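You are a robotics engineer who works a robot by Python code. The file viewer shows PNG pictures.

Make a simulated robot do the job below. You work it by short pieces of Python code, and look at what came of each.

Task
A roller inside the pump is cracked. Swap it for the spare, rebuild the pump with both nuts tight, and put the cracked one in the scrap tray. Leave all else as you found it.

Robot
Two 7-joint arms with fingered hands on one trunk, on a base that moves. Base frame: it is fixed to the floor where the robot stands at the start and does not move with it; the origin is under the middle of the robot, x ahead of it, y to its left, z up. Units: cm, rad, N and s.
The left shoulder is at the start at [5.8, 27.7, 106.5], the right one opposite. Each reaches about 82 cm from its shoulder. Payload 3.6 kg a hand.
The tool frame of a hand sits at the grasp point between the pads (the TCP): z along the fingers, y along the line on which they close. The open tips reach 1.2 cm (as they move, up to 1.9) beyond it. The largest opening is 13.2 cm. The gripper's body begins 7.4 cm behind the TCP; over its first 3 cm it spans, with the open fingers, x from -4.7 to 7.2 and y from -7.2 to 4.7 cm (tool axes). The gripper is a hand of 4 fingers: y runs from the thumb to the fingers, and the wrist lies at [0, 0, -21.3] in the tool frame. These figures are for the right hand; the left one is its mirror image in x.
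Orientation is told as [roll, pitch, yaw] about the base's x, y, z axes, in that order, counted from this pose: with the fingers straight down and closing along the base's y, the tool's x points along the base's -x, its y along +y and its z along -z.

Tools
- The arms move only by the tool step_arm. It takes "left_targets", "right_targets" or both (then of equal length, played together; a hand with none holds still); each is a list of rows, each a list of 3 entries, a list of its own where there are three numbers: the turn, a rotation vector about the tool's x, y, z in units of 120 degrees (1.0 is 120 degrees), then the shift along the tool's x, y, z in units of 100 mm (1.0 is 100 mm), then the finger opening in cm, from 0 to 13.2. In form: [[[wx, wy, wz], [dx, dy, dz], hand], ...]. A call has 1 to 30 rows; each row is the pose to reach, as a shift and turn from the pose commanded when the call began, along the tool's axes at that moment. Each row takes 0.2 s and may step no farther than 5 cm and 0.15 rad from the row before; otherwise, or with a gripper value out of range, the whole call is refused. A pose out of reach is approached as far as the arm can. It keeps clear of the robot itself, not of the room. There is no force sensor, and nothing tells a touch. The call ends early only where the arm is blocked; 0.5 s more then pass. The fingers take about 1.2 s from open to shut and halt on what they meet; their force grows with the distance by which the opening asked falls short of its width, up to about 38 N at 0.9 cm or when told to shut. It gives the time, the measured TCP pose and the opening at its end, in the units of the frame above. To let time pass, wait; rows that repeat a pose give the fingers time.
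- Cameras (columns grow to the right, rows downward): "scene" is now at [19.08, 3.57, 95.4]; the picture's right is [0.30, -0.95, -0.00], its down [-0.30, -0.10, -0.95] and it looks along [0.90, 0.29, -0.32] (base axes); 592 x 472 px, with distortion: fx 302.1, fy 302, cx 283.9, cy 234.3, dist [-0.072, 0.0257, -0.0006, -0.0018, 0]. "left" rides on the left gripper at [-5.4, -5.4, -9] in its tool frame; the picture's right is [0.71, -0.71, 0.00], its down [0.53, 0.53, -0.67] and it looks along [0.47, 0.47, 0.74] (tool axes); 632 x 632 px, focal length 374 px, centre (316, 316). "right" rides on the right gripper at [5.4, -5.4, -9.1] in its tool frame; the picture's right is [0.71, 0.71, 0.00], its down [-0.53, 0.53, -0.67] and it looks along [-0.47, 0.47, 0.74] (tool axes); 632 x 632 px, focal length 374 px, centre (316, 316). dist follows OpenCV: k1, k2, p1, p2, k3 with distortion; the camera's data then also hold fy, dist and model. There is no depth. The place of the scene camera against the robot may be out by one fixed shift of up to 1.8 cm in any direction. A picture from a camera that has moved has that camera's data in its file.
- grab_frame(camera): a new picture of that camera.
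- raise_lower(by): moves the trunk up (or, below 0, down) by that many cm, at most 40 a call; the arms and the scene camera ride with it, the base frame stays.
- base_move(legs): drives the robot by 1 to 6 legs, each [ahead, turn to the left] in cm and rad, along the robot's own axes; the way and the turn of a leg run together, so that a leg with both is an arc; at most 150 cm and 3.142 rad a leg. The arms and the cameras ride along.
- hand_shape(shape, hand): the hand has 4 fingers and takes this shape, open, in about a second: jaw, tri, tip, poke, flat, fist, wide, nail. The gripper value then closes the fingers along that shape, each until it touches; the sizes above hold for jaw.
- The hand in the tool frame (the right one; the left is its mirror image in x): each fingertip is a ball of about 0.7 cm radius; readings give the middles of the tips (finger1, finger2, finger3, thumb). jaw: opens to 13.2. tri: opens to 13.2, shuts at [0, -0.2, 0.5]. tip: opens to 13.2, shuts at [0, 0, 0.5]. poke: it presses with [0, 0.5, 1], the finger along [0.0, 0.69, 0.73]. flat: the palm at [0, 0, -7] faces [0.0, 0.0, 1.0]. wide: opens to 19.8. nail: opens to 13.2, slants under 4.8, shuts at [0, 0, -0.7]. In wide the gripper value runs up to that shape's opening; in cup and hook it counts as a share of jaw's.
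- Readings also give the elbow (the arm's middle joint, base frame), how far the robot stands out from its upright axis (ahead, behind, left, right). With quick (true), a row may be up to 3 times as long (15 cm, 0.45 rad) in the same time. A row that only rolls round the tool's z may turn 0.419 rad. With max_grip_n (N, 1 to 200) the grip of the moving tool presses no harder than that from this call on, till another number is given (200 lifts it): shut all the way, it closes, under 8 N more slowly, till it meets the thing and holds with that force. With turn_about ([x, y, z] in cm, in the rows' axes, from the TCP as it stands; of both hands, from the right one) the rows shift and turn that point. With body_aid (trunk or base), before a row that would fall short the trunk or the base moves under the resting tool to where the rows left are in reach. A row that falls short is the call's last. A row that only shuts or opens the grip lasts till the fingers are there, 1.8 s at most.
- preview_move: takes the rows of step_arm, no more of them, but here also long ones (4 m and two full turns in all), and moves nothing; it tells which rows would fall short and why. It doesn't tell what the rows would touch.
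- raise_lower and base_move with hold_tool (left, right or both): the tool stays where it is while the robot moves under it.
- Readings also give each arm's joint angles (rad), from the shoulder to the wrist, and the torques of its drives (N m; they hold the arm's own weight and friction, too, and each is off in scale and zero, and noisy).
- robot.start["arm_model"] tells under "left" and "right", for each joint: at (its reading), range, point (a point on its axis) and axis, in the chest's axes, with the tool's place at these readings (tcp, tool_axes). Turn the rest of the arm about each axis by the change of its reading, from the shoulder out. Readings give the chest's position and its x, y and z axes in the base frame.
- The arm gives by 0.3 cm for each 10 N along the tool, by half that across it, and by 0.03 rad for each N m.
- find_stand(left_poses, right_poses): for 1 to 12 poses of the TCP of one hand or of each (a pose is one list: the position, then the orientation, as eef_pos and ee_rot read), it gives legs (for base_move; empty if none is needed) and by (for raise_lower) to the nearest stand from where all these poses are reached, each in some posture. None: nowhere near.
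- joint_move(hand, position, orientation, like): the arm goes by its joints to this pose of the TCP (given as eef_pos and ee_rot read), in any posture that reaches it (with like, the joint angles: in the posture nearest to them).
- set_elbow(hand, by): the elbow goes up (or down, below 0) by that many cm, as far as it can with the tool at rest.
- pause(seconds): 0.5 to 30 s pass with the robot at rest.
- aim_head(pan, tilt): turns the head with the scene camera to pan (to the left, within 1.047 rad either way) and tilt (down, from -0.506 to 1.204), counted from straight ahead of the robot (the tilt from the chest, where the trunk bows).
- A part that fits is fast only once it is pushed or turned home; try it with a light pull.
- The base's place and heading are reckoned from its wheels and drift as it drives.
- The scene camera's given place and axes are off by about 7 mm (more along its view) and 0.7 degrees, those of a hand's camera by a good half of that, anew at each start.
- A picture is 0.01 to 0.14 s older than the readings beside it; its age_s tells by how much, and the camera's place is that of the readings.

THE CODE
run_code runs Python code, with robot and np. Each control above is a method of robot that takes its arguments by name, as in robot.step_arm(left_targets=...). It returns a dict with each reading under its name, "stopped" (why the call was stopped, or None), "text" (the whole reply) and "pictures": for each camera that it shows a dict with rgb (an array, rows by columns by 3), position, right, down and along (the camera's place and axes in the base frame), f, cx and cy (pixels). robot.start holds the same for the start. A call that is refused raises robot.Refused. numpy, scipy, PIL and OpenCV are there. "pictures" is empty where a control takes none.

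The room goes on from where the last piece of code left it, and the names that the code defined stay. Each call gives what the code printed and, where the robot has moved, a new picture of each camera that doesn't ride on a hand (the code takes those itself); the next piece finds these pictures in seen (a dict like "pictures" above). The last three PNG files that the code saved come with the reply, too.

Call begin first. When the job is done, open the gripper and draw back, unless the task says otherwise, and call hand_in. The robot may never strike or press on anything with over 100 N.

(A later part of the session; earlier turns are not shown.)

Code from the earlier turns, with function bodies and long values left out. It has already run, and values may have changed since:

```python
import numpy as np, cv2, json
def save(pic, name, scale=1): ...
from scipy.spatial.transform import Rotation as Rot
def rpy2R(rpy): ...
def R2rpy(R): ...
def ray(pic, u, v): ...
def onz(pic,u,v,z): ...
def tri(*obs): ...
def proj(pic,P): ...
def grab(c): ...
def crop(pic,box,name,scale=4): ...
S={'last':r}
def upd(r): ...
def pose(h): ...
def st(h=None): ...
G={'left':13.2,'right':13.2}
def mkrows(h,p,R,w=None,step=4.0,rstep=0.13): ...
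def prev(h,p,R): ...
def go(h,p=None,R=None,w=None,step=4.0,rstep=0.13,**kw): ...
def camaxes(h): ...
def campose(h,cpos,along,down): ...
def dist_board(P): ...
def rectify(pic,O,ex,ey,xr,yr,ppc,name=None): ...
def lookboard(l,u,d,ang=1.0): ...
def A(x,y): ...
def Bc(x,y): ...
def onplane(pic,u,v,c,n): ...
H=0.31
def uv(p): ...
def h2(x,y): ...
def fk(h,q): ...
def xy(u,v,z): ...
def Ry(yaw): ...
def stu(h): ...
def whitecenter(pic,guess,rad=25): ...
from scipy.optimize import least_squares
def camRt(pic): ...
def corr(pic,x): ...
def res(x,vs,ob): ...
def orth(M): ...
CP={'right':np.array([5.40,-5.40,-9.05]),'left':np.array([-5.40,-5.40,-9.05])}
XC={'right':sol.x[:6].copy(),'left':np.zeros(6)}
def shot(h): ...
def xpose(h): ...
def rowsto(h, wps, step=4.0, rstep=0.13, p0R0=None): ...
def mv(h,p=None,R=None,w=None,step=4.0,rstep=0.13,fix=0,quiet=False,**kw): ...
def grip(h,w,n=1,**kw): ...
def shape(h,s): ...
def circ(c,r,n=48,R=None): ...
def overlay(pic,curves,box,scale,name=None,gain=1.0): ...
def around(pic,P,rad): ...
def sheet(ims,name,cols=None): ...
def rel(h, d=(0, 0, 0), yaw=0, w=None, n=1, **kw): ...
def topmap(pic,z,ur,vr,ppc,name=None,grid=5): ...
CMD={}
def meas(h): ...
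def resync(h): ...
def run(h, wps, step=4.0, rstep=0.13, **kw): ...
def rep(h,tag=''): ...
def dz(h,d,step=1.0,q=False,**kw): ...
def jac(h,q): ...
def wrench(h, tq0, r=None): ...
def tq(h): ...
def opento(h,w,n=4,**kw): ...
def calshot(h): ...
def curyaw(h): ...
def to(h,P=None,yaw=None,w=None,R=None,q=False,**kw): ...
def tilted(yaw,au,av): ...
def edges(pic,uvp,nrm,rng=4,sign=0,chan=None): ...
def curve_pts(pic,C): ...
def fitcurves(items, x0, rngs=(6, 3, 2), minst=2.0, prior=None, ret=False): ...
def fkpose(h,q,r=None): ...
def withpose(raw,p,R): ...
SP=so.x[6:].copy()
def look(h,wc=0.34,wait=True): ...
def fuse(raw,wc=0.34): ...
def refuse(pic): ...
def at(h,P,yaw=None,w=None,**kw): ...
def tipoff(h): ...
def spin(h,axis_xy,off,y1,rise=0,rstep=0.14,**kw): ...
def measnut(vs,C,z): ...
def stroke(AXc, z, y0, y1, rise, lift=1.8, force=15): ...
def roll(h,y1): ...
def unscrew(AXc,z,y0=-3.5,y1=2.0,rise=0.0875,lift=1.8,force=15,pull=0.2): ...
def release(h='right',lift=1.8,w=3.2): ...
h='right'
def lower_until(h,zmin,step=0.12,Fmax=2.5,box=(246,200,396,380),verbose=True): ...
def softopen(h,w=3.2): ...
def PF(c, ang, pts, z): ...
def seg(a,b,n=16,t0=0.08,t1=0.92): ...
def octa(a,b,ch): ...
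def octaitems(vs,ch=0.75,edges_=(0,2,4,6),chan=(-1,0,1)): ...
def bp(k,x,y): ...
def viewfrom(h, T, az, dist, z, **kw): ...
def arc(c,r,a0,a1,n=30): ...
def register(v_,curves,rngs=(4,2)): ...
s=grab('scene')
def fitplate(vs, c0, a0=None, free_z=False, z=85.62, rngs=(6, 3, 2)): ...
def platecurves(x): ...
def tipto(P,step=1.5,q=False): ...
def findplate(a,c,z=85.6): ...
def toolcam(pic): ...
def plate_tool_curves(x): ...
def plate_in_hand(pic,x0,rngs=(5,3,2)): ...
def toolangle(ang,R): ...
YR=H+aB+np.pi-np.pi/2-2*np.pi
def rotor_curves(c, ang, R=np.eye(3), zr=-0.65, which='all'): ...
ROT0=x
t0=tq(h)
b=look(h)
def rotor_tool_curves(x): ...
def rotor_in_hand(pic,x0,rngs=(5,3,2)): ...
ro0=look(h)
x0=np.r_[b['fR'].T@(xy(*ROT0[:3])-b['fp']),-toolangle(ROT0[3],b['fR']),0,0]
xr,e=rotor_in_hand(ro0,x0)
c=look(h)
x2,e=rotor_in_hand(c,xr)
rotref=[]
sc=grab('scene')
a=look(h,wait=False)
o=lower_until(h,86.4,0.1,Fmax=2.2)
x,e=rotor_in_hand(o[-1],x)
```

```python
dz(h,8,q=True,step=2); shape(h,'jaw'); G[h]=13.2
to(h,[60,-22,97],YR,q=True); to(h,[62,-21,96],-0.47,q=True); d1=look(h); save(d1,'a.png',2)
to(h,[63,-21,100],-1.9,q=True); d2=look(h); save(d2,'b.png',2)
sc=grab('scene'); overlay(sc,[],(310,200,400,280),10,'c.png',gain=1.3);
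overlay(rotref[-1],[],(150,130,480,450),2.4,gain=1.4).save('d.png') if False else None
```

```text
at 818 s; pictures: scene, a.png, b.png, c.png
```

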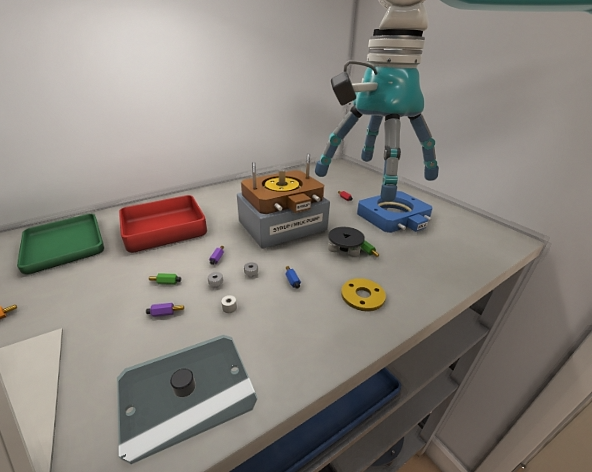

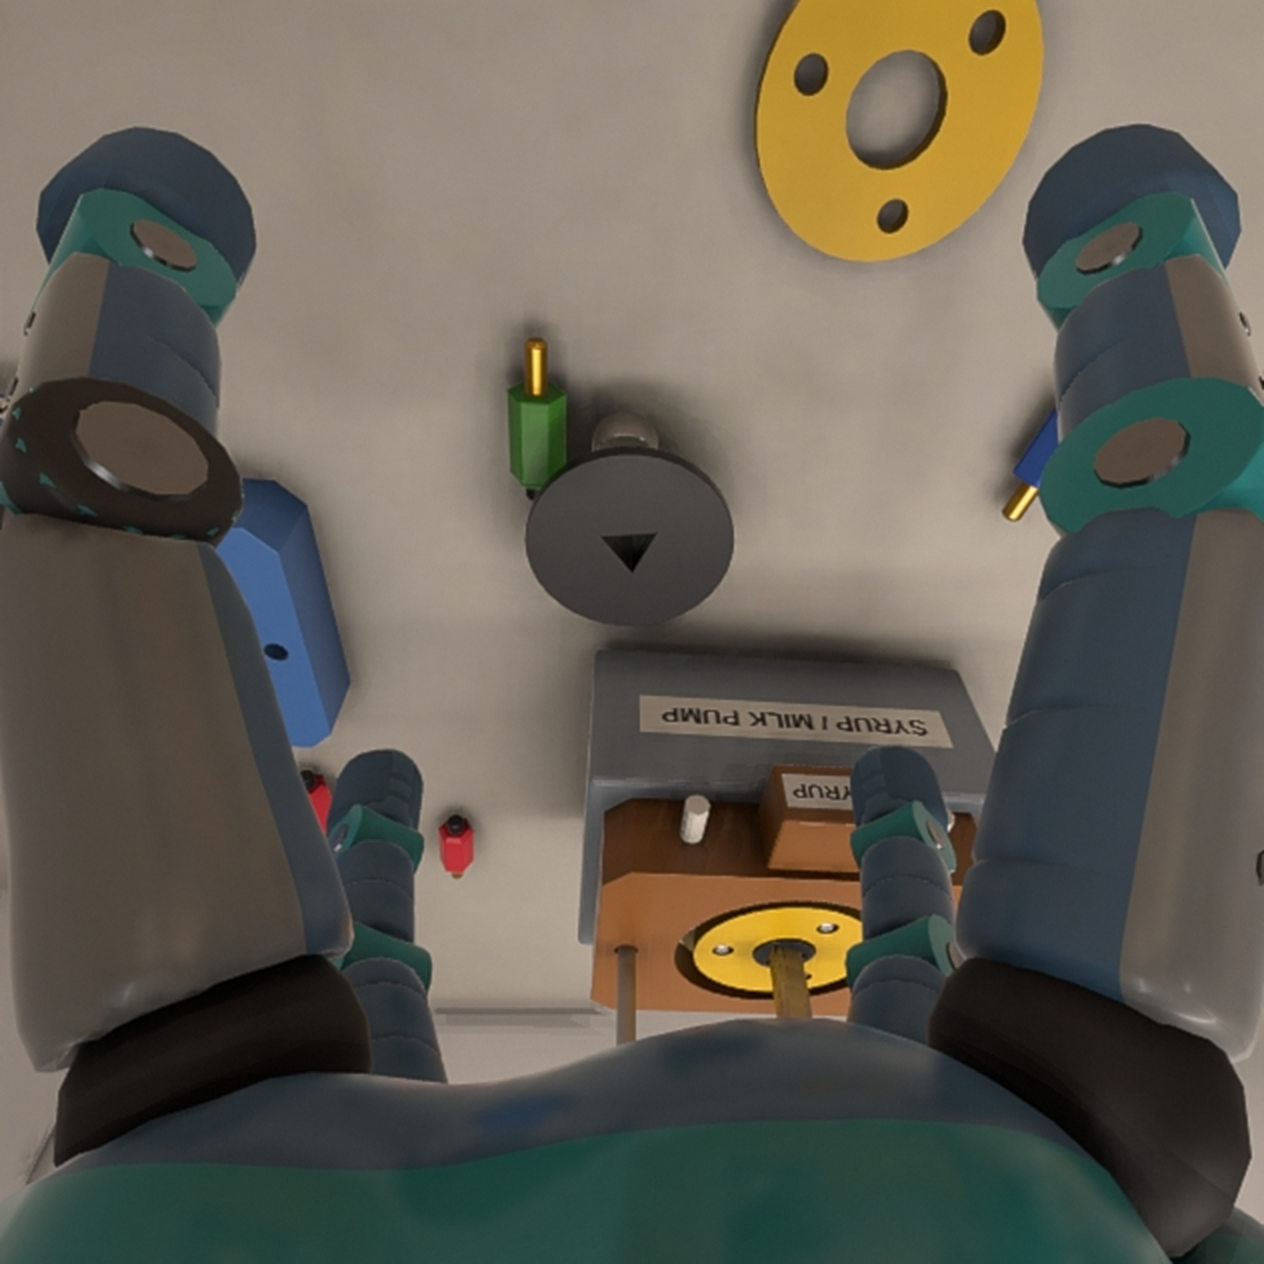

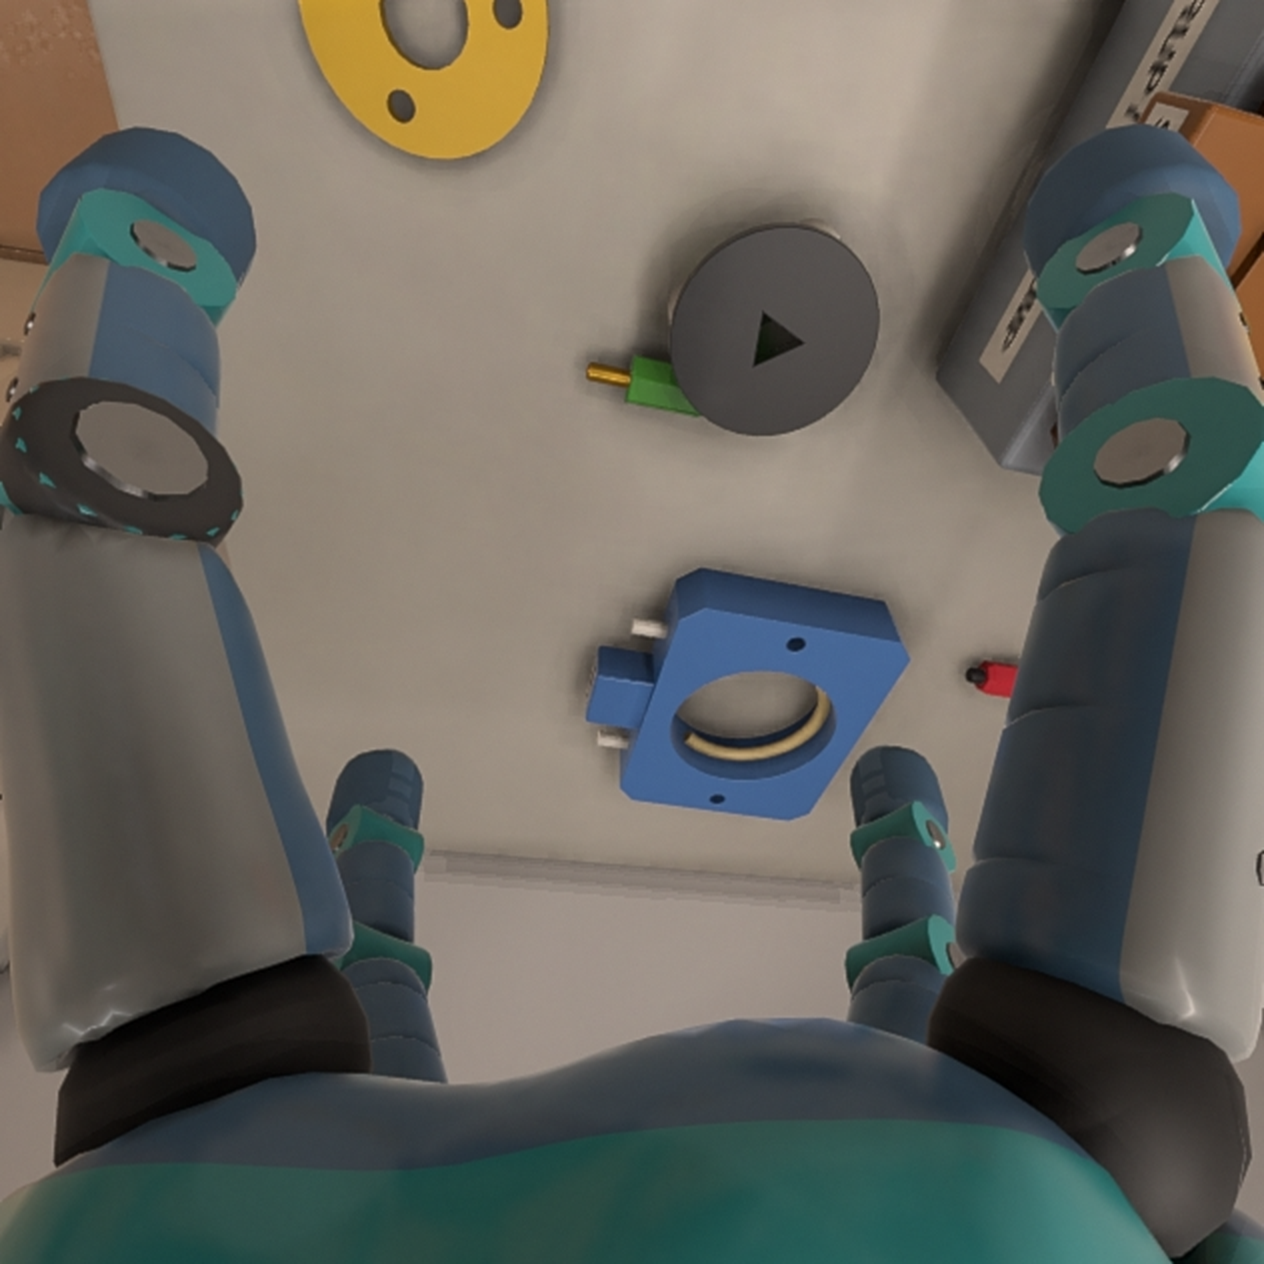

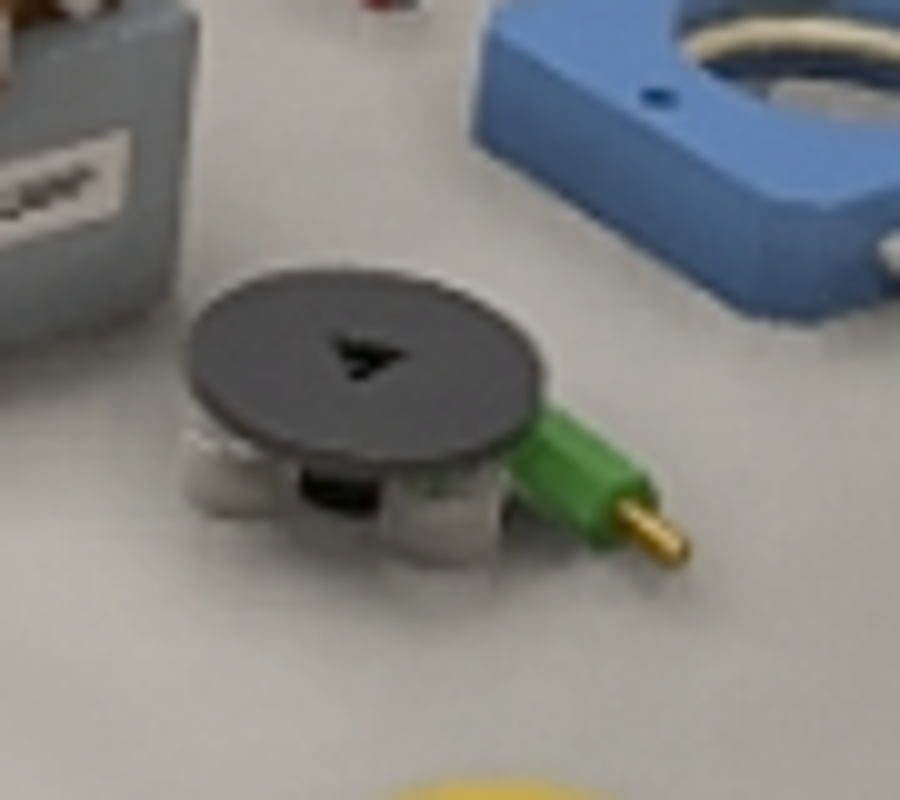

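```python
xx=np.array([-0.155,0.956,-0.672,1.558,0.04,0]); xx,e=rotor_in_hand(rotref[-1],xx); print(xx,e,rotref[-1]['fused']['tips'].tolist())
overlay(toolcam(rotref[-1]),rotor_tool_curves(xx),(200,170,480,450),3,'a.png',gain=1.4)
c0,e=tri((d1,*h2(630,549)),(d2,*h2(774,340))); print(uv(c0),e)
x,e,k=fitcurves([(v_,lambda x:circ(x[:3],3.0,96,Rot.from_rotvec([x[3],x[4],0]).as_matrix()),0,None) for v_ in (d1,d2)],np.r_[c0,0,0],rngs=(6,3,2)); print('rotor',uv(x[:3]),x[3:],e); RU=x
for n,a in [('tip',(536,342)),('end',(531,497)),('bodyfront',(537,392)),('bodyback',(537,482))]: print(n,uv(onz(d1,*h2(*a),85.7)))
print('tip',uv(tri((d1,*h2(536,342)),(d2,*h2(589,372)))[0]))
for a in [(601,538),(657,532),(633,572)]: print('tri',uv(onz(d1,*h2(*a),x[2]))-uv(x[:3]))
print('roller',uv(onz(d1,*h2(625,440),86.3)))
```

```text
[-0.152  0.954 -0.684  1.554  0.042  0.01 ] 0.44628076121232063 [[8.29, -0.02, 0.09], [-0.01, 2.4, 0.49], [-7.5, 0.0, 0.43], [0.0, -2.39, 0.4]]
[ 66.919 -21.189  87.641] [0.06, 0.06]
rotor [ 66.939 -21.216  87.573] [-0.007  0.054] 0.47560694637889744
tip [ 61.823 -23.662  85.7  ]
end [ 66.454 -24.203  85.7  ]
bodyfront [ 63.171 -23.749  85.7  ]
bodyback [ 65.942 -23.981  85.7  ]
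tip [ 61.779 -23.635  85.774]
tri [-0.301 -0.84   0.   ]
tri [-0.505  0.74   0.   ]
tri [0.904 0.068 0.   ]
roller [ 64.274 -21.371  86.3  ]
at 818 s; pictures: a.png
```

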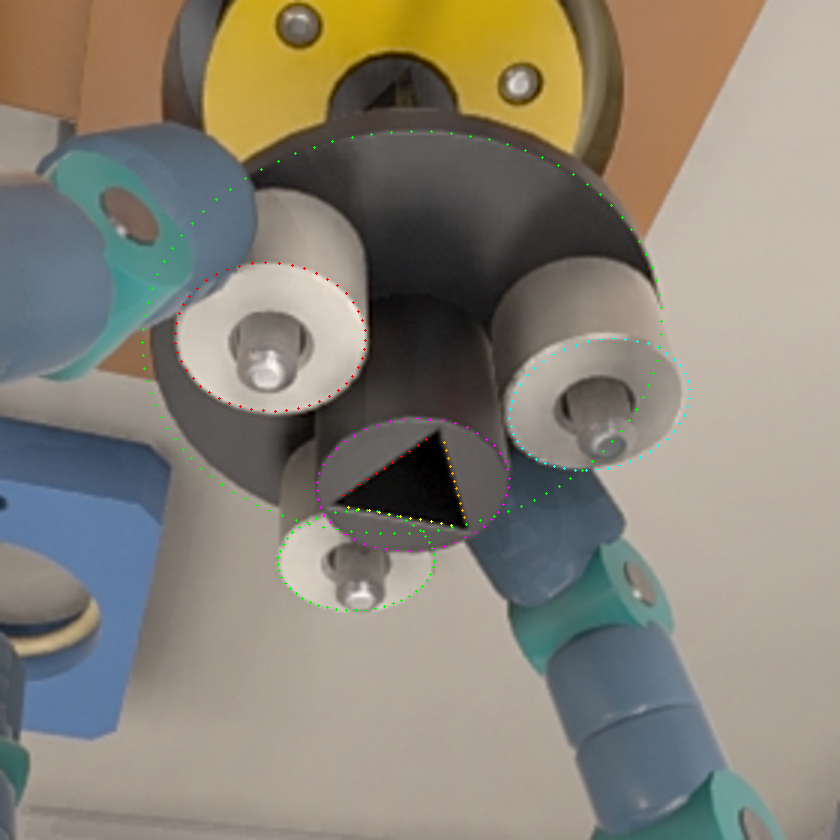

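```python
st(); resync('left'); L='left'; G[L]=13.2
print(uv(S['last']['left_eef_pos']),uv(S['last']['left_elbow']))
prev(L,xy(52,25,122),Ry(-0.8))
to(L,[52,28,123],-0.8); to(L,[56,10,116],-1.26); 
prev(L,xy(56.5,9.5,88),Ry(-1.26))
RL=Rot.from_rotvec(xy(-np.pi/2,0,0)).as_matrix()@Ry(H-np.pi/2); RR=Rot.from_rotvec(xy(np.pi/2,0,0)).as_matrix()@Ry(H-np.pi/4)
print(uv(RL[:,2]),uv(RL@CP[L]),uv(RR[:,2]),uv(RR@CP[h]))
prev(L,xy(60,-2,100),RL); prev(h,xy(60,-18,100),RR)
```

```text
left pos [29.77, 66.91, 129.86] rot [0.004, 0.001, -0.287] w 13.2 jaw q [1.843, 1.78, -1.124, 2.082, -0.915, 1.95, -1.319] elb [6.22, 78.53, 139.14]
right pos [66.27, -1.0, 100.08] rot [-0.001, 0.005, -1.898] w 13.11 jaw q [0.792, 1.258, -0.763, 1.887, 1.431, -1.602, 1.377] elb [49.27, -24.38, 120.9]
t 818.2 base [14.85, 22.13, 0.312] chest [14.89, 22.18, 124.88] trunk [-52.6, 15.0]
[ 48.762  54.639 129.86 ] [ 29.88   72.889 139.14 ]
every row is in reach
left fingertips at the last pose, as now bent (base frame): [[46.9, 34.5, 121.6], [47.0, 44.8, 121.6], [36.7, 45.0, 121.6], [36.6, 34.6, 121.6]]
 left cmd [ 52.  28. 123.] err [-0.23  0.02  0.09] rerr [ 0.005  0.002 -0.003] w 13.2 q7 -1.091 elb [ 50.  56. 141.] tq [9.96, 3.4, 5.16, -2.65, 0.0, 0.11, -0.06]
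 left cmd [ 56.  10. 116.] err [-0.11  0.08  0.  ] rerr [-0.002 -0.001 -0.   ] w 13.2 q7 -1.527 elb [ 54.  39. 137.] tq [11.83, 6.28, 5.87, -1.12, 0.0, -0.05, 0.03]
every row is in reach
left fingertips at the last pose, as now bent (base frame): [[53.2, 19.3, 87.6], [57.9, 28.5, 87.6], [48.7, 33.2, 87.6], [44.0, 24.1, 87.6]]
[ 0. -1.  0.] [-5.4   9.05  5.4 ] [-0.  1.  0.] [-7.637 -9.05   0.   ]
every row is in reach
left fingertips at the last pose, as now bent (base frame): [[58.0, 15.9, 107.4], [65.0, 18.2, 100.1], [58.0, 15.9, 92.8], [51.1, 13.7, 100.1]]
every row is in reach
right fingertips at the last pose, as now bent (base frame): [[57.7, 0.2, 105.1], [67.5, 3.3, 105.1], [67.5, 3.3, 94.8], [57.7, 0.2, 94.9]]
at 822 s; pictures: scene
```

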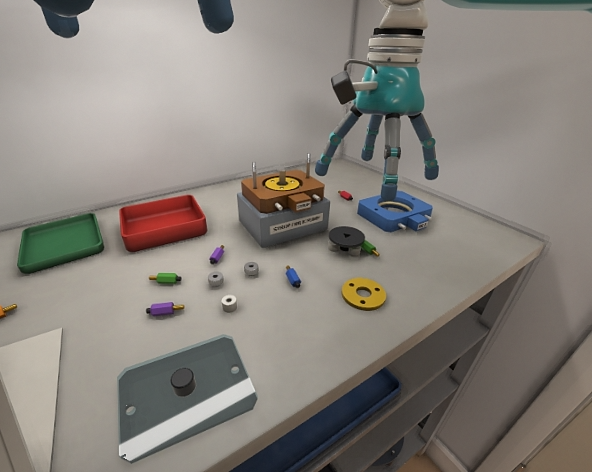

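```python
to(h,[64,-26,101],-0.47,q=True)
to(L,[57,8,104],-1.26,q=True)
lv=[]
for P,yaw in [([57.5,7,95],-1.26),([57.5,7,95],-2.2),([57.5,7,95],-0.3),([57,8.5,90.5],-0.3),([57,8.5,90.5],-1.26),([57,8.5,90.5],-2.3)]:
    to(L,P,yaw); lv.append(look(L))
KN=xy(56.5,9.45,87.05)
sheet([overlay(v_,[circ(KN,1.05),circ(SP,0.94)],(116,40,516,440),1.3) for v_ in lv],'a.png',3)
```

```text
left cmd [57.5  7.  95. ] err [-0.27  0.15  0.16] rerr [-0.001  0.    -0.001] w 13.2 q7 -1.557 elb [ 55.  34. 125.] tq [13.1, 4.71, 5.59, 0.15, 0.01, 0.0, 0.02]
 left cmd [57.5  7.  95. ] err [-0.04  0.01  0.12] rerr [-0.004 -0.002 -0.001] w 13.2 q7 -2.505 elb [ 54.  35. 125.] tq [13.06, 3.47, 5.72, -0.4, 0.14, 0.15, -0.07]
 left cmd [57.5  7.  95. ] err [-0.03  0.05  0.1 ] rerr [ 0.003  0.003 -0.001] w 13.2 q7 -0.613 elb [ 55.  35. 125.] tq [12.2, 4.19, 5.79, -0.44, 0.13, -0.04, -0.06]
 left cmd [57.   8.5 90.5] err [-0.11  0.01  0.07] rerr [ 0.002  0.004 -0.006] w 13.2 q7 -0.595 elb [ 54.  35. 122.] tq [12.86, 3.99, 5.42, 0.38, -0.02, -0.04, 0.0]
 left cmd [57.   8.5 90.5] err [ 0.03 -0.07  0.05] rerr [-0.003  0.004 -0.003] w 13.2 q7 -1.555 elb [ 55.  35. 123.] tq [12.97, 3.09, 5.78, -0.16, 0.16, 0.11, -0.03]
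 left cmd [57.   8.5 90.5] err [-0.07  0.04  0.04] rerr [ 0.002  0.002 -0.001] w 13.2 q7 -2.59 elb [ 54.  35. 123.] tq [12.87, 3.36, 5.04, -0.04, -0.01, 0.15, -0.02]
at 840 s; pictures: scene, a.png
```

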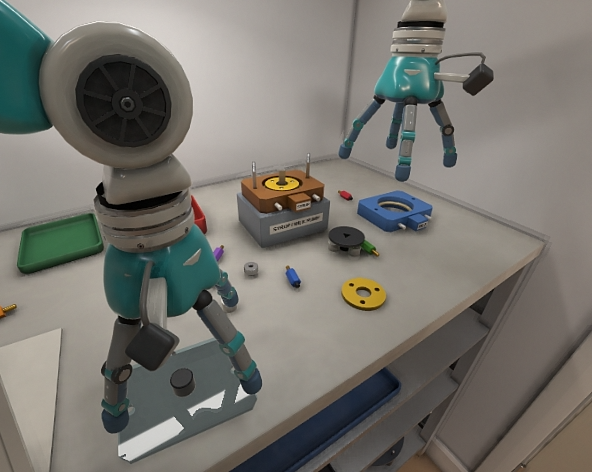

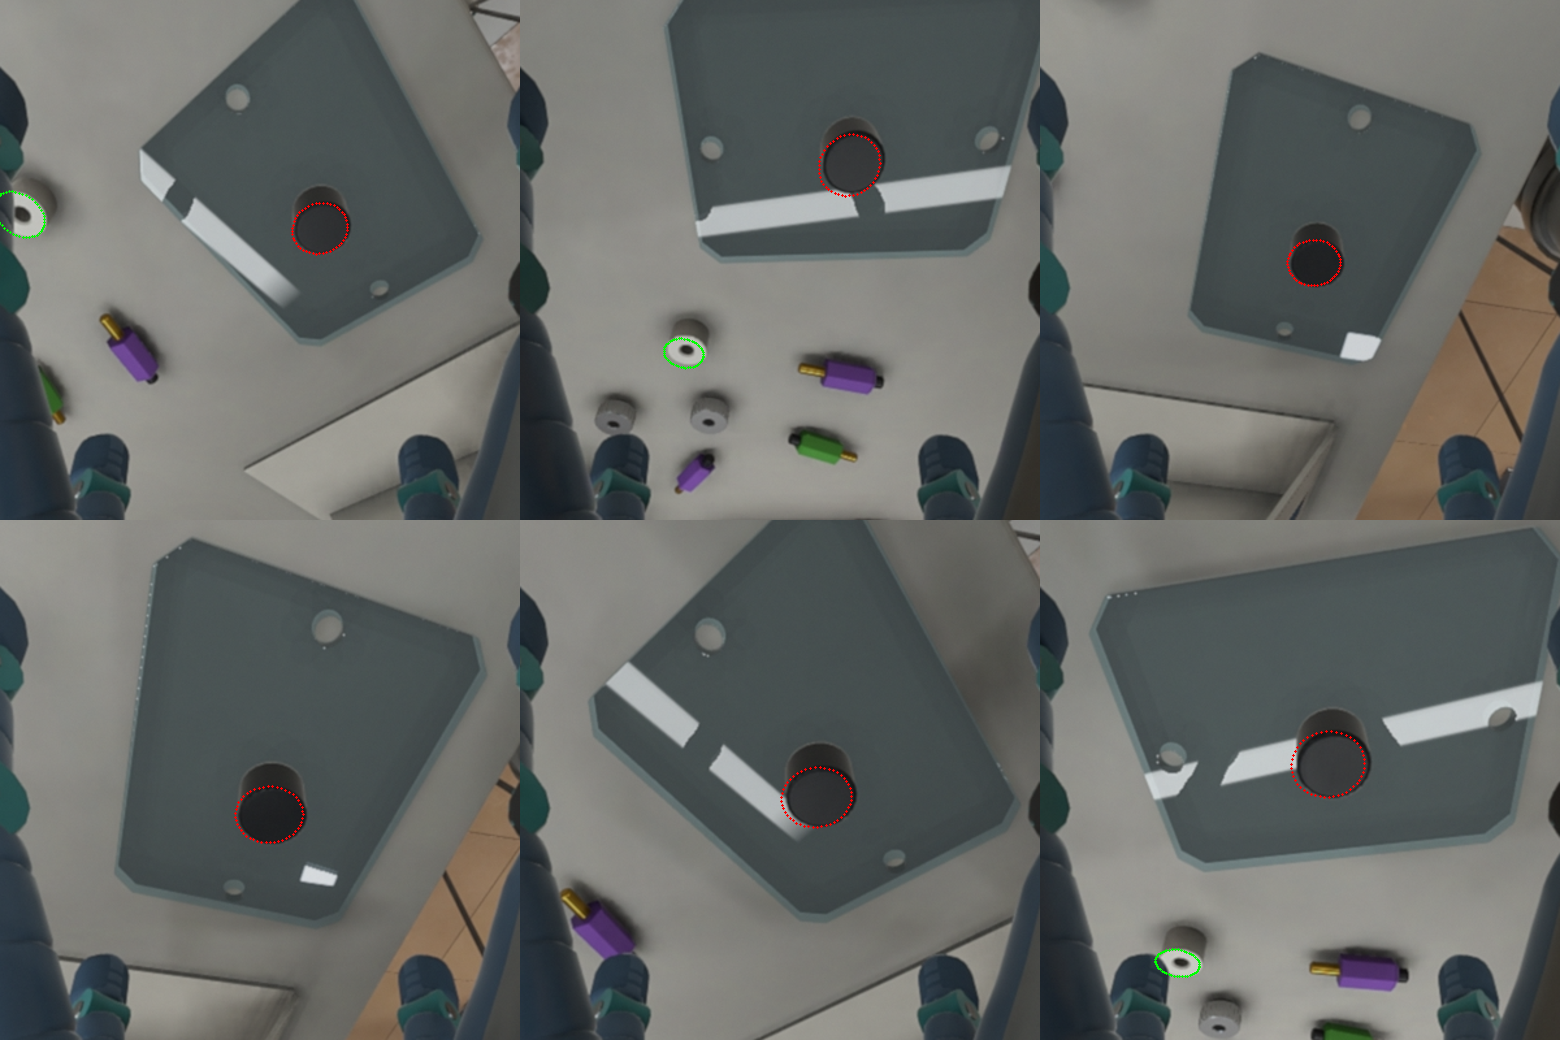

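```python
kn=[(323,228),(855-520,164),(1317-1040,263),(272,814-520),(821-520,797-520),(1333-1040,764-520)]
def lp(x,y): return np.array([116+(x+.5)/1.3-.5,40+(y+.5)/1.3-.5])
ob=[(k,'K',lp(*kn[k])) for k in range(6)]+[(1,'S',lp(686-520,349)),(5,'S',lp(1181-1040,962-520)),(0,'S',lp(23,214))]
def rs(x):
    o=[]
    for k,n,pt in ob: o+=list(proj(corr(lv[k]['fused'],x[:6]),x[6:9] if n=='K' else SP)[0]-pt)
    return np.array(o+list(x[:3]/0.3)+list(x[3:6]/0.005)+[(x[8]-87.05)/0.05])
so=least_squares(rs,np.r_[np.zeros(6),KN]); print(so.x[:6],uv(so.x[6:]),so.fun[:18].round(1)); XC[L]=so.x[:6].copy(); KN=so.x[6:].copy()
to(L,[57,8,100],-1.26,q=True); to(L,[60,-2,101],R=RL,w=7.6); 
# right hand: fingers at 60, 150, 240, 330 degrees
YU=H+np.radians(60)-np.pi/2
opento(h,7.0,8); c=uv(RU[:3])
at(h,[c[0],c[1],96],YU,q=True); at(h,[c[0],c[1],90.5],YU,step=1.5); a=look(h)
x,e,k=fitcurves([(a,lambda x:circ(x[:3],3.0,96,Rot.from_rotvec([RU[3],RU[4],0]).as_matrix()),0,None)],RU[:3],rngs=(6,3,2),prior=[1,1,0.05]); print(uv(x),e)
overlay(a,[circ(x,3.0,96)],(106,80,526,460),2.4,'a.png')
sc=grab('scene'); overlay(sc,[],(260,130,420,290),6,'b.png',gain=1.3);
```

```text
[-0.106  0.041 -0.03  -0.002 -0.002  0.   ] [56.513  9.492 87.056] [ 0.3  0.  -0.8  0.2 -0.4 -0.5  0.2  0.3 -0.1  0.2  0.4 -0.4  0.5  1.9
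 -0.2 -0.7  0.  -0.7]
 left cmd [ 60.  -2. 101.] err [-0.03 -0.1   0.14] rerr [-0.004  0.003  0.003] w 7.58 q7 -2.995 elb [ 44.  43. 102.] tq [9.8, -1.13, 3.35, 4.53, 0.36, -0.13, -0.02]
width 7.02 tips [[4.11, 0.04, 0.5], [0.03, 4.14, 0.49], [-4.09, 0.04, 0.54], [-0.03, -4.22, 0.5]]
 right cmd [ 67.   -21.11  90.44] err [-0.03 -0.28  0.03] rerr [-0.001 -0.002 -0.003] w 7.02 q7 -0.424 elb [ 42. -35. 117.] tq [11.04, 8.56, 5.54, 1.39, -0.01, -0.03, 0.04]
[ 66.965 -21.219  87.601] 0.5482905973277438
at 851 s; pictures: scene, a.png, b.png
```

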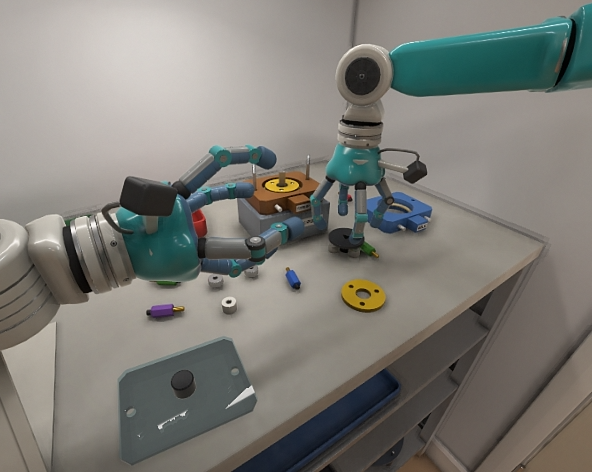

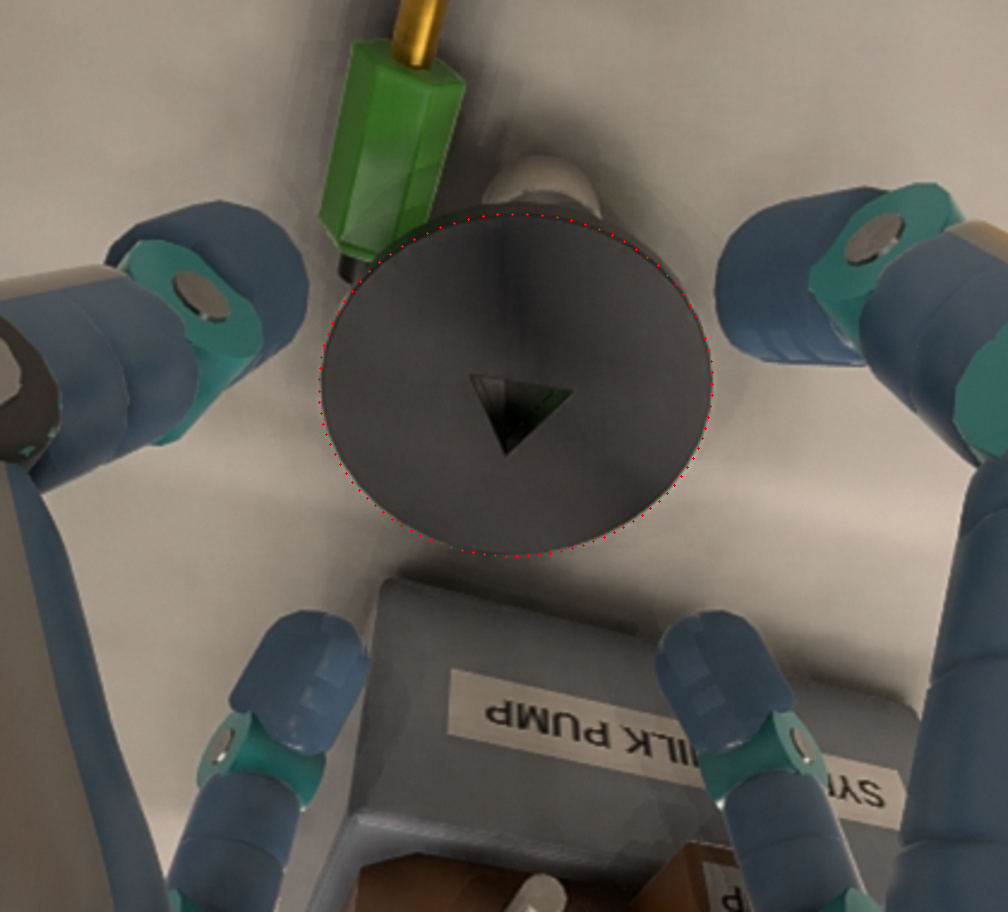

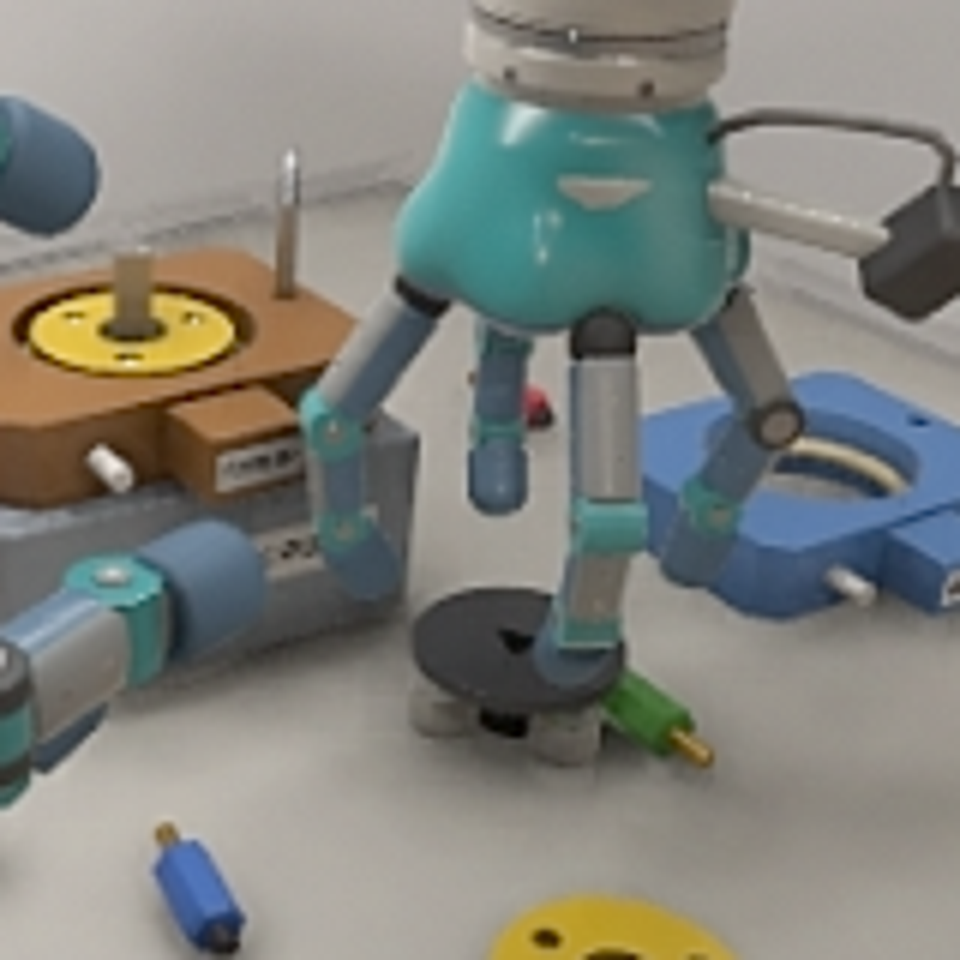

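```python
to(L,[56.5,-5,101],R=RL)
upd(robot.aim_head(pan=0.15,tilt=0.35)); sc=grab('scene'); save(sc,'a.png',2); print(uv(sc['position']))
lb=look(L)
upd(robot.aim_head(pan=-0.55,tilt=0.55)); sc2=grab('scene')
print('foot corner now',uv(onz(sc2,57,322,85.6)),'first',uv(onz(s if False else sc2,57,322,85.6)))
print(uv(onz(lv[0],*lp(246,469),85.1)),uv(onz(lv[2],*lp(1334-1040,423),85.1)))
```

```text
left cmd [ 56.5  -5.  101. ] err [ 0.04 -0.09  0.02] rerr [-0.001  0.002  0.001] w 7.58 q7 -2.887 elb [ 43.  42. 101.] tq [9.58, -2.61, 3.59, 4.69, 0.44, -0.03, -0.06]
[ 39.895  18.302 115.66 ]
foot corner now [73.253 21.387 85.6  ] first [73.253 21.387 85.6  ]
[71.602 20.034 85.1  ] [52.974 21.078 85.1  ]
at 855 s; pictures: scene, a.png
```

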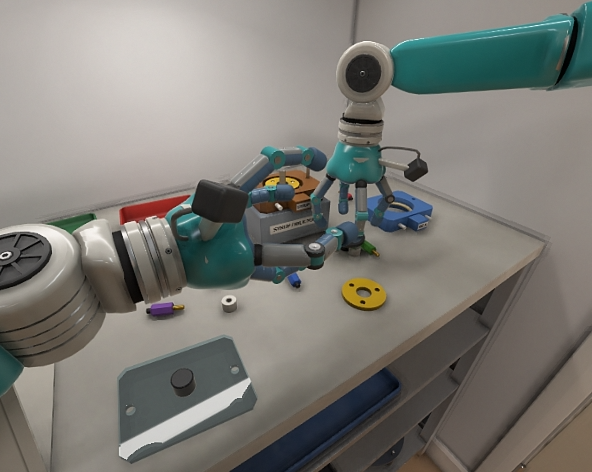

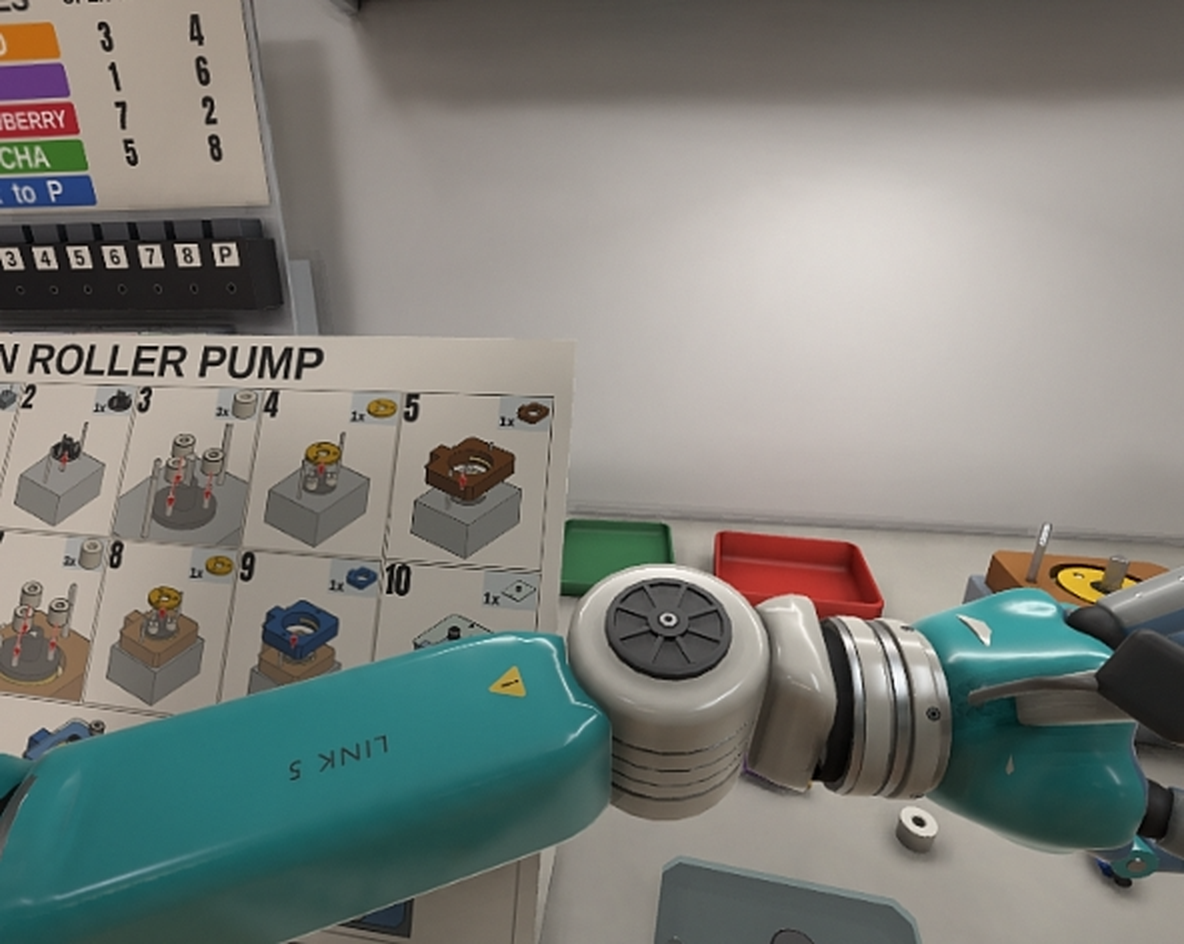

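```python
def disc_tool_curves(x):
    R=Rot.from_rotvec([x[4],x[5],0]).as_matrix(); c=np.array(x[:3])
    V=[c+R@np.array([0.9*np.cos(x[3]+k*2*np.pi/3),0.9*np.sin(x[3]+k*2*np.pi/3),0]) for k in range(3)]
    return [circ(c,2.97,96,R)]+[seg(V[k],V[(k+1)%3],10,0.12,0.88) for k in range(3)]
def disc_in_hand(pic,x0,rngs=(5,3,2)):
    t=toolcam(pic); x,e,k=fitcurves([(t,lambda x,i=i:disc_tool_curves(x)[i],0,None) for i in range(4)],x0,rngs=rngs,minst=1.5); return x,e
t0=tq(h)
to(h,[67.0,-21.05,88.3],YU,step=0.7); o=lower_until(h,87.66,0.16,Fmax=2)
xd,e=disc_in_hand(o[-1],[0,0,0.17,toolangle(np.radians(4),Ry(YU)),0,0]); print(xd,e)
run(h,[(None,None,6.6),(None,None,6.2),(None,None,0)],max_grip_n=7); opento(h,0,4); a=look(h); xd,e=disc_in_hand(a,xd); print(xd,e)
dz(h,0.25,q=True); b=look(h); xd2,e=disc_in_hand(b,xd); print(xd2,e)
lb=look(L,wait=False)
sheet([overlay(toolcam(a),disc_tool_curves(xd),(156,130,486,430),2,gain=1.3),overlay(lb,[],around(lb,xy(67,-21,87),75),4,gain=1.4)],'a.png')
```

```text
right cmd [ 67.   -21.05  88.3 ] err [-0.08 -0.1   0.06] rerr [-0.    -0.001 -0.002] w 7.02 q7 -0.431 elb [ 42. -35. 116.] tq [10.81, 8.27, 5.38, 1.39, -0.05, 0.06, 0.04]
  z 88.14 err [-0.1  -0.12  0.  ] F [ 0.3  0.2 -0.7] w 7.02
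  z 87.98 err [-0.11 -0.11  0.09] F [ 0.2  0.3 -0.8] w 7.02
  z 87.82 err [-0.03 -0.16  0.03] F [-0.2  0.4  0.6] w 7.02
  z 87.66 err [-0.01 -0.16  0.07] F [ 0.2 -0.2 -0.9] w 7.02
[-0.021 -0.025  0.062  2.557  0.007 -0.001] 0.25560198463084355
width 5.58 tips [[3.37, 0.01, 0.51], [0.0, 3.37, 0.45], [-3.35, -0.02, 0.54], [-0.05, -3.39, 0.54]]
[-0.028 -0.026  0.026  2.556  0.005  0.006] 0.2788797391029711
[-0.029 -0.025  0.027  2.554  0.005  0.005] 0.2660392326336568
at 863 s; pictures: scene, a.png
```

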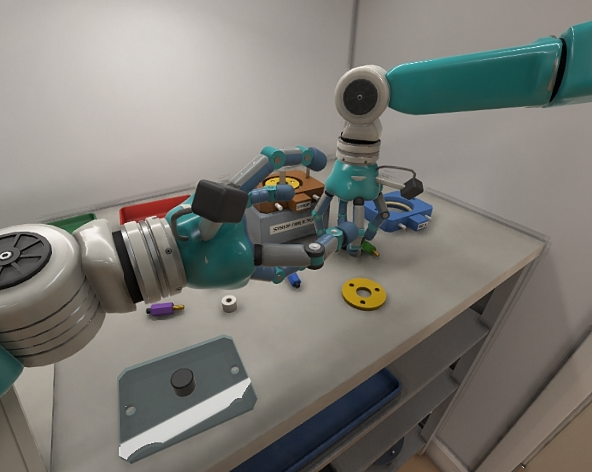

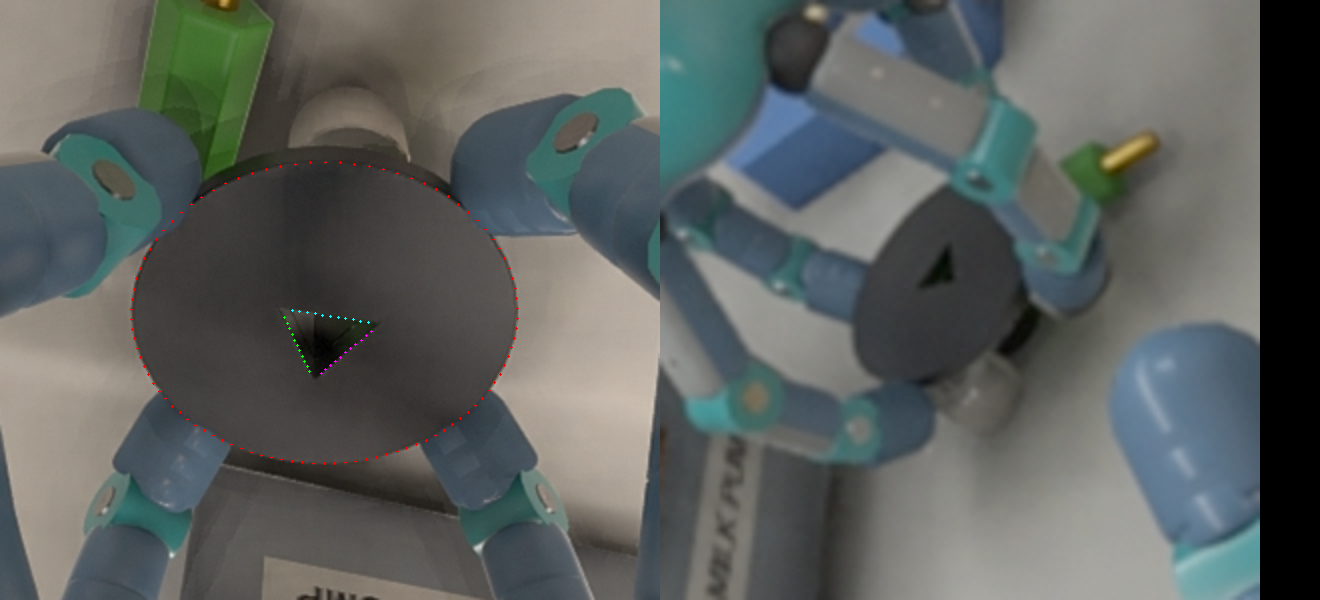

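```python
p=uv(CMD[h][0])
to(h,[p[0]-0.3,p[1]+2,p[2]],YU,step=0.4,q=True); to(h,[p[0]-1.5,p[1]+4.9,p[2]],YU,step=0.4,q=True); to(h,[p[0]-1.47,p[1]+4.8,p[2]],YU)
a=look(h,wait=False); xd,e=disc_in_hand(a,xd2); print(xd,e); ims=[overlay(look(L,wait=False),[],around(lb,xy(65.5,-16.3,87),85),3.5,gain=1.4)]
dz(h,1.2,step=0.25,q=True); ims.append(overlay(look(L,wait=False),[],around(lb,xy(65.5,-16.3,87),85),3.5,gain=1.4))
dz(h,1.6,step=0.4,q=True); ims.append(overlay(look(L,wait=False),[],around(lb,xy(65.5,-16.3,87),85),3.5,gain=1.4))
a=look(h,wait=False); xd,e=disc_in_hand(a,xd); print(xd,e,S['last']['right_width'])
ims.append(overlay(toolcam(a),disc_tool_curves(xd),(156,100,486,430),1.8,gain=1.3))
sheet(ims,'a.png',2)
```

```text
right cmd [ 65.53 -16.25  87.91] err [-0.12 -0.01  0.01] rerr [-0.001 -0.002 -0.002] w 5.57 q7 -0.272 elb [ 43. -34. 115.] tq [10.98, 7.78, 5.4, 1.1, 0.01, -0.05, 0.0]
[-0.025 -0.025  0.021  2.564  0.007  0.011] 0.21975878328066123
[-0.03  -0.017  0.03   2.539  0.004  0.007] 0.19020055510374714 5.57
at 870 s; pictures: scene, a.png
```

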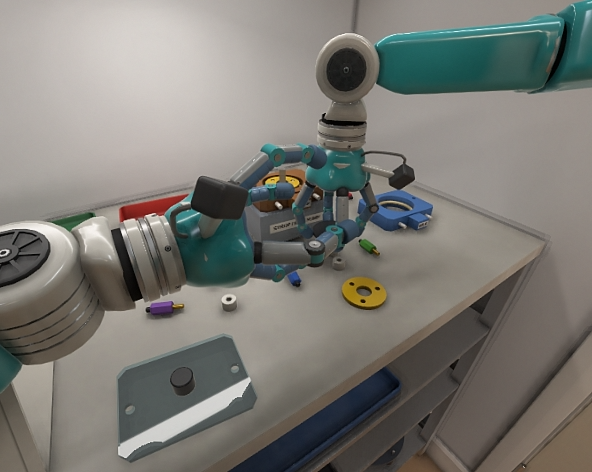

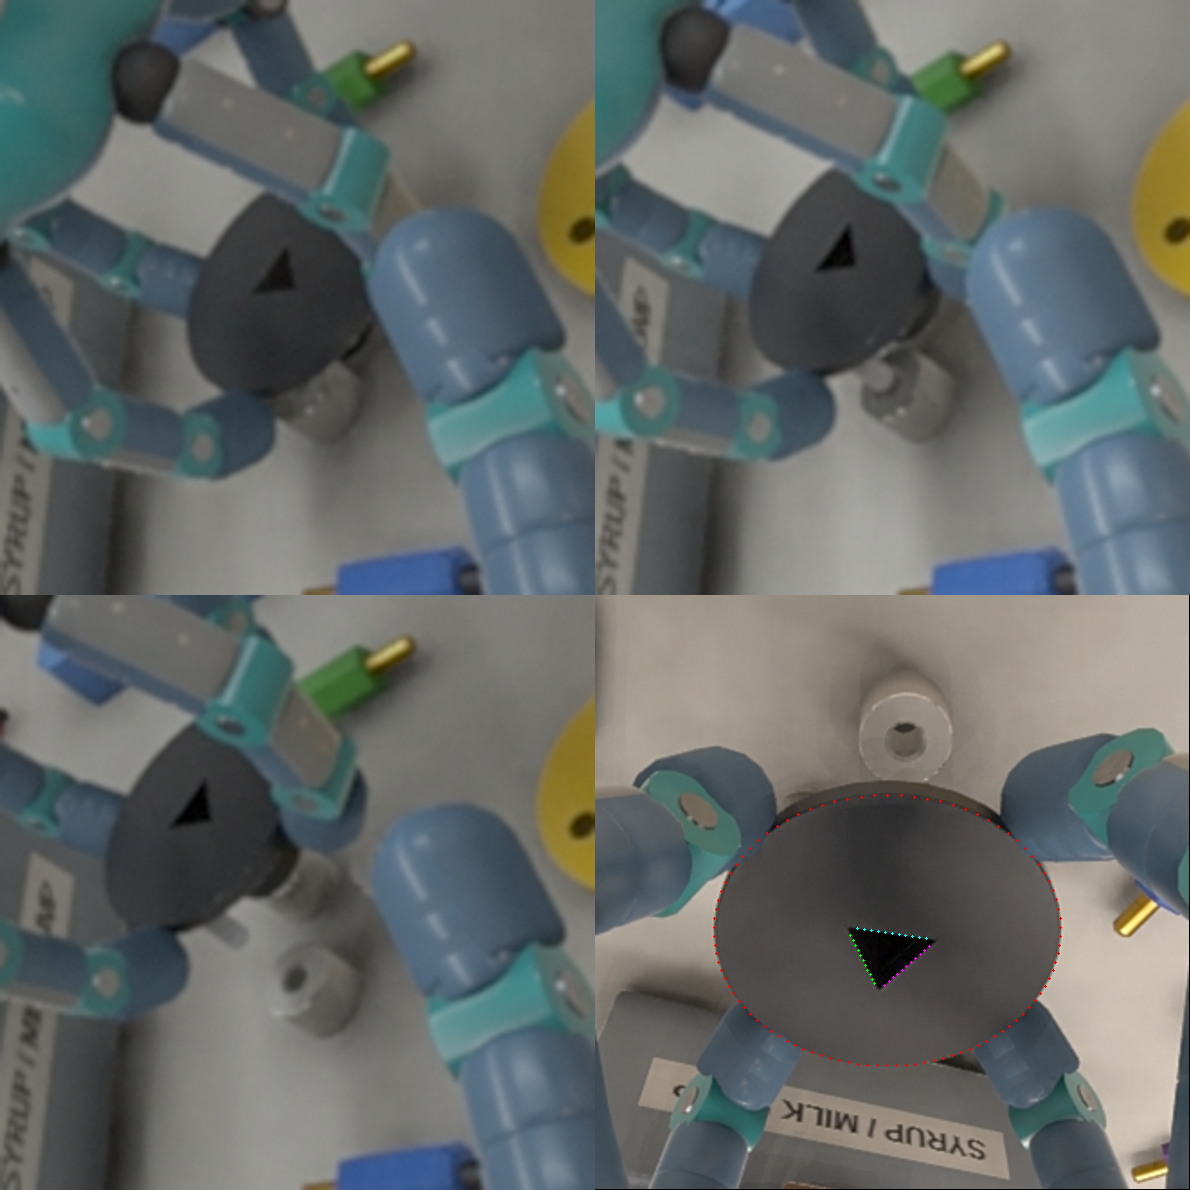

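```python
def chk_disc():
    global xd
    a=look(h,wait=False); xd,e=disc_in_hand(a,xd); print('   disc',xd,round(e,2),S['last']['right_width']); return a
to(h,[61,-19,96],YU,step=1.5,q=True); chk_disc()
Rmid=Rot.from_rotvec(xy(np.pi/4,0,0)).as_matrix()@Ry(H-np.pi/4)
to(h,[58,-18,99],R=Rmid,step=1.5,rstep=0.1); chk_disc()
to(h,[56.5,-16,101],R=RR,step=1.5,rstep=0.1); chk_disc()
to(h,[56.5,-10.5,101],R=RR,step=1.5); a=chk_disc()
lb=look(L); 
def toworld(pic,curves): return [pic['fp']+c@pic['fR'].T for c in curves]
def rotor_back_curves(x):
    R=Rot.from_rotvec([x[4],x[5],0]).as_matrix(); c=np.array(x[:3])
    return [circ(c+R[:,2]*0.5,2.97,96,R),circ(c+R[:,2]*2.5,1.0,48,R)]
sheet([overlay(a,[],(106,80,526,500),1.7,gain=1.3),overlay(lb,toworld(a,rotor_back_curves(xd)),(106,80,526,500),1.7,gain=1.3)],'a.png')
```

```text
disc [-0.015 -0.024  0.026  2.541  0.006 -0.004] 0.25 5.57
 right cmd [ 58. -18.  99.] err [-0.07 -0.19  0.05] rerr [-0.002 -0.    -0.005] w 5.57 q7 -0.606 elb [ 31. -42. 119.] tq [7.26, 10.43, 5.55, 0.57, 0.44, -0.02, 0.09]
   disc [-0.011 -0.026  0.041  2.537  0.001  0.004] 0.31 5.57
 right cmd [ 56.5 -16.  101. ] err [-0.09 -0.2   0.03] rerr [ 0.    -0.002 -0.006] w 5.57 q7 -0.942 elb [ 28. -37. 107.] tq [6.68, 10.87, 4.57, 3.01, 0.73, -0.14, 0.05]
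   disc [-0.039 -0.012  0.08   2.557 -0.001  0.004] 0.28 5.57
 right cmd [ 56.5 -10.5 101. ] err [-0.1  -0.06  0.15] rerr [-0.001 -0.002 -0.005] w 5.51 q7 -0.88 elb [ 28. -36. 106.] tq [5.93, 9.66, 4.99, 2.6, 0.79, -0.15, 0.0]
   disc [-0.045  0.012  0.099  2.527  0.002  0.005] 0.28 5.51
at 878 s; pictures: scene, a.png
```

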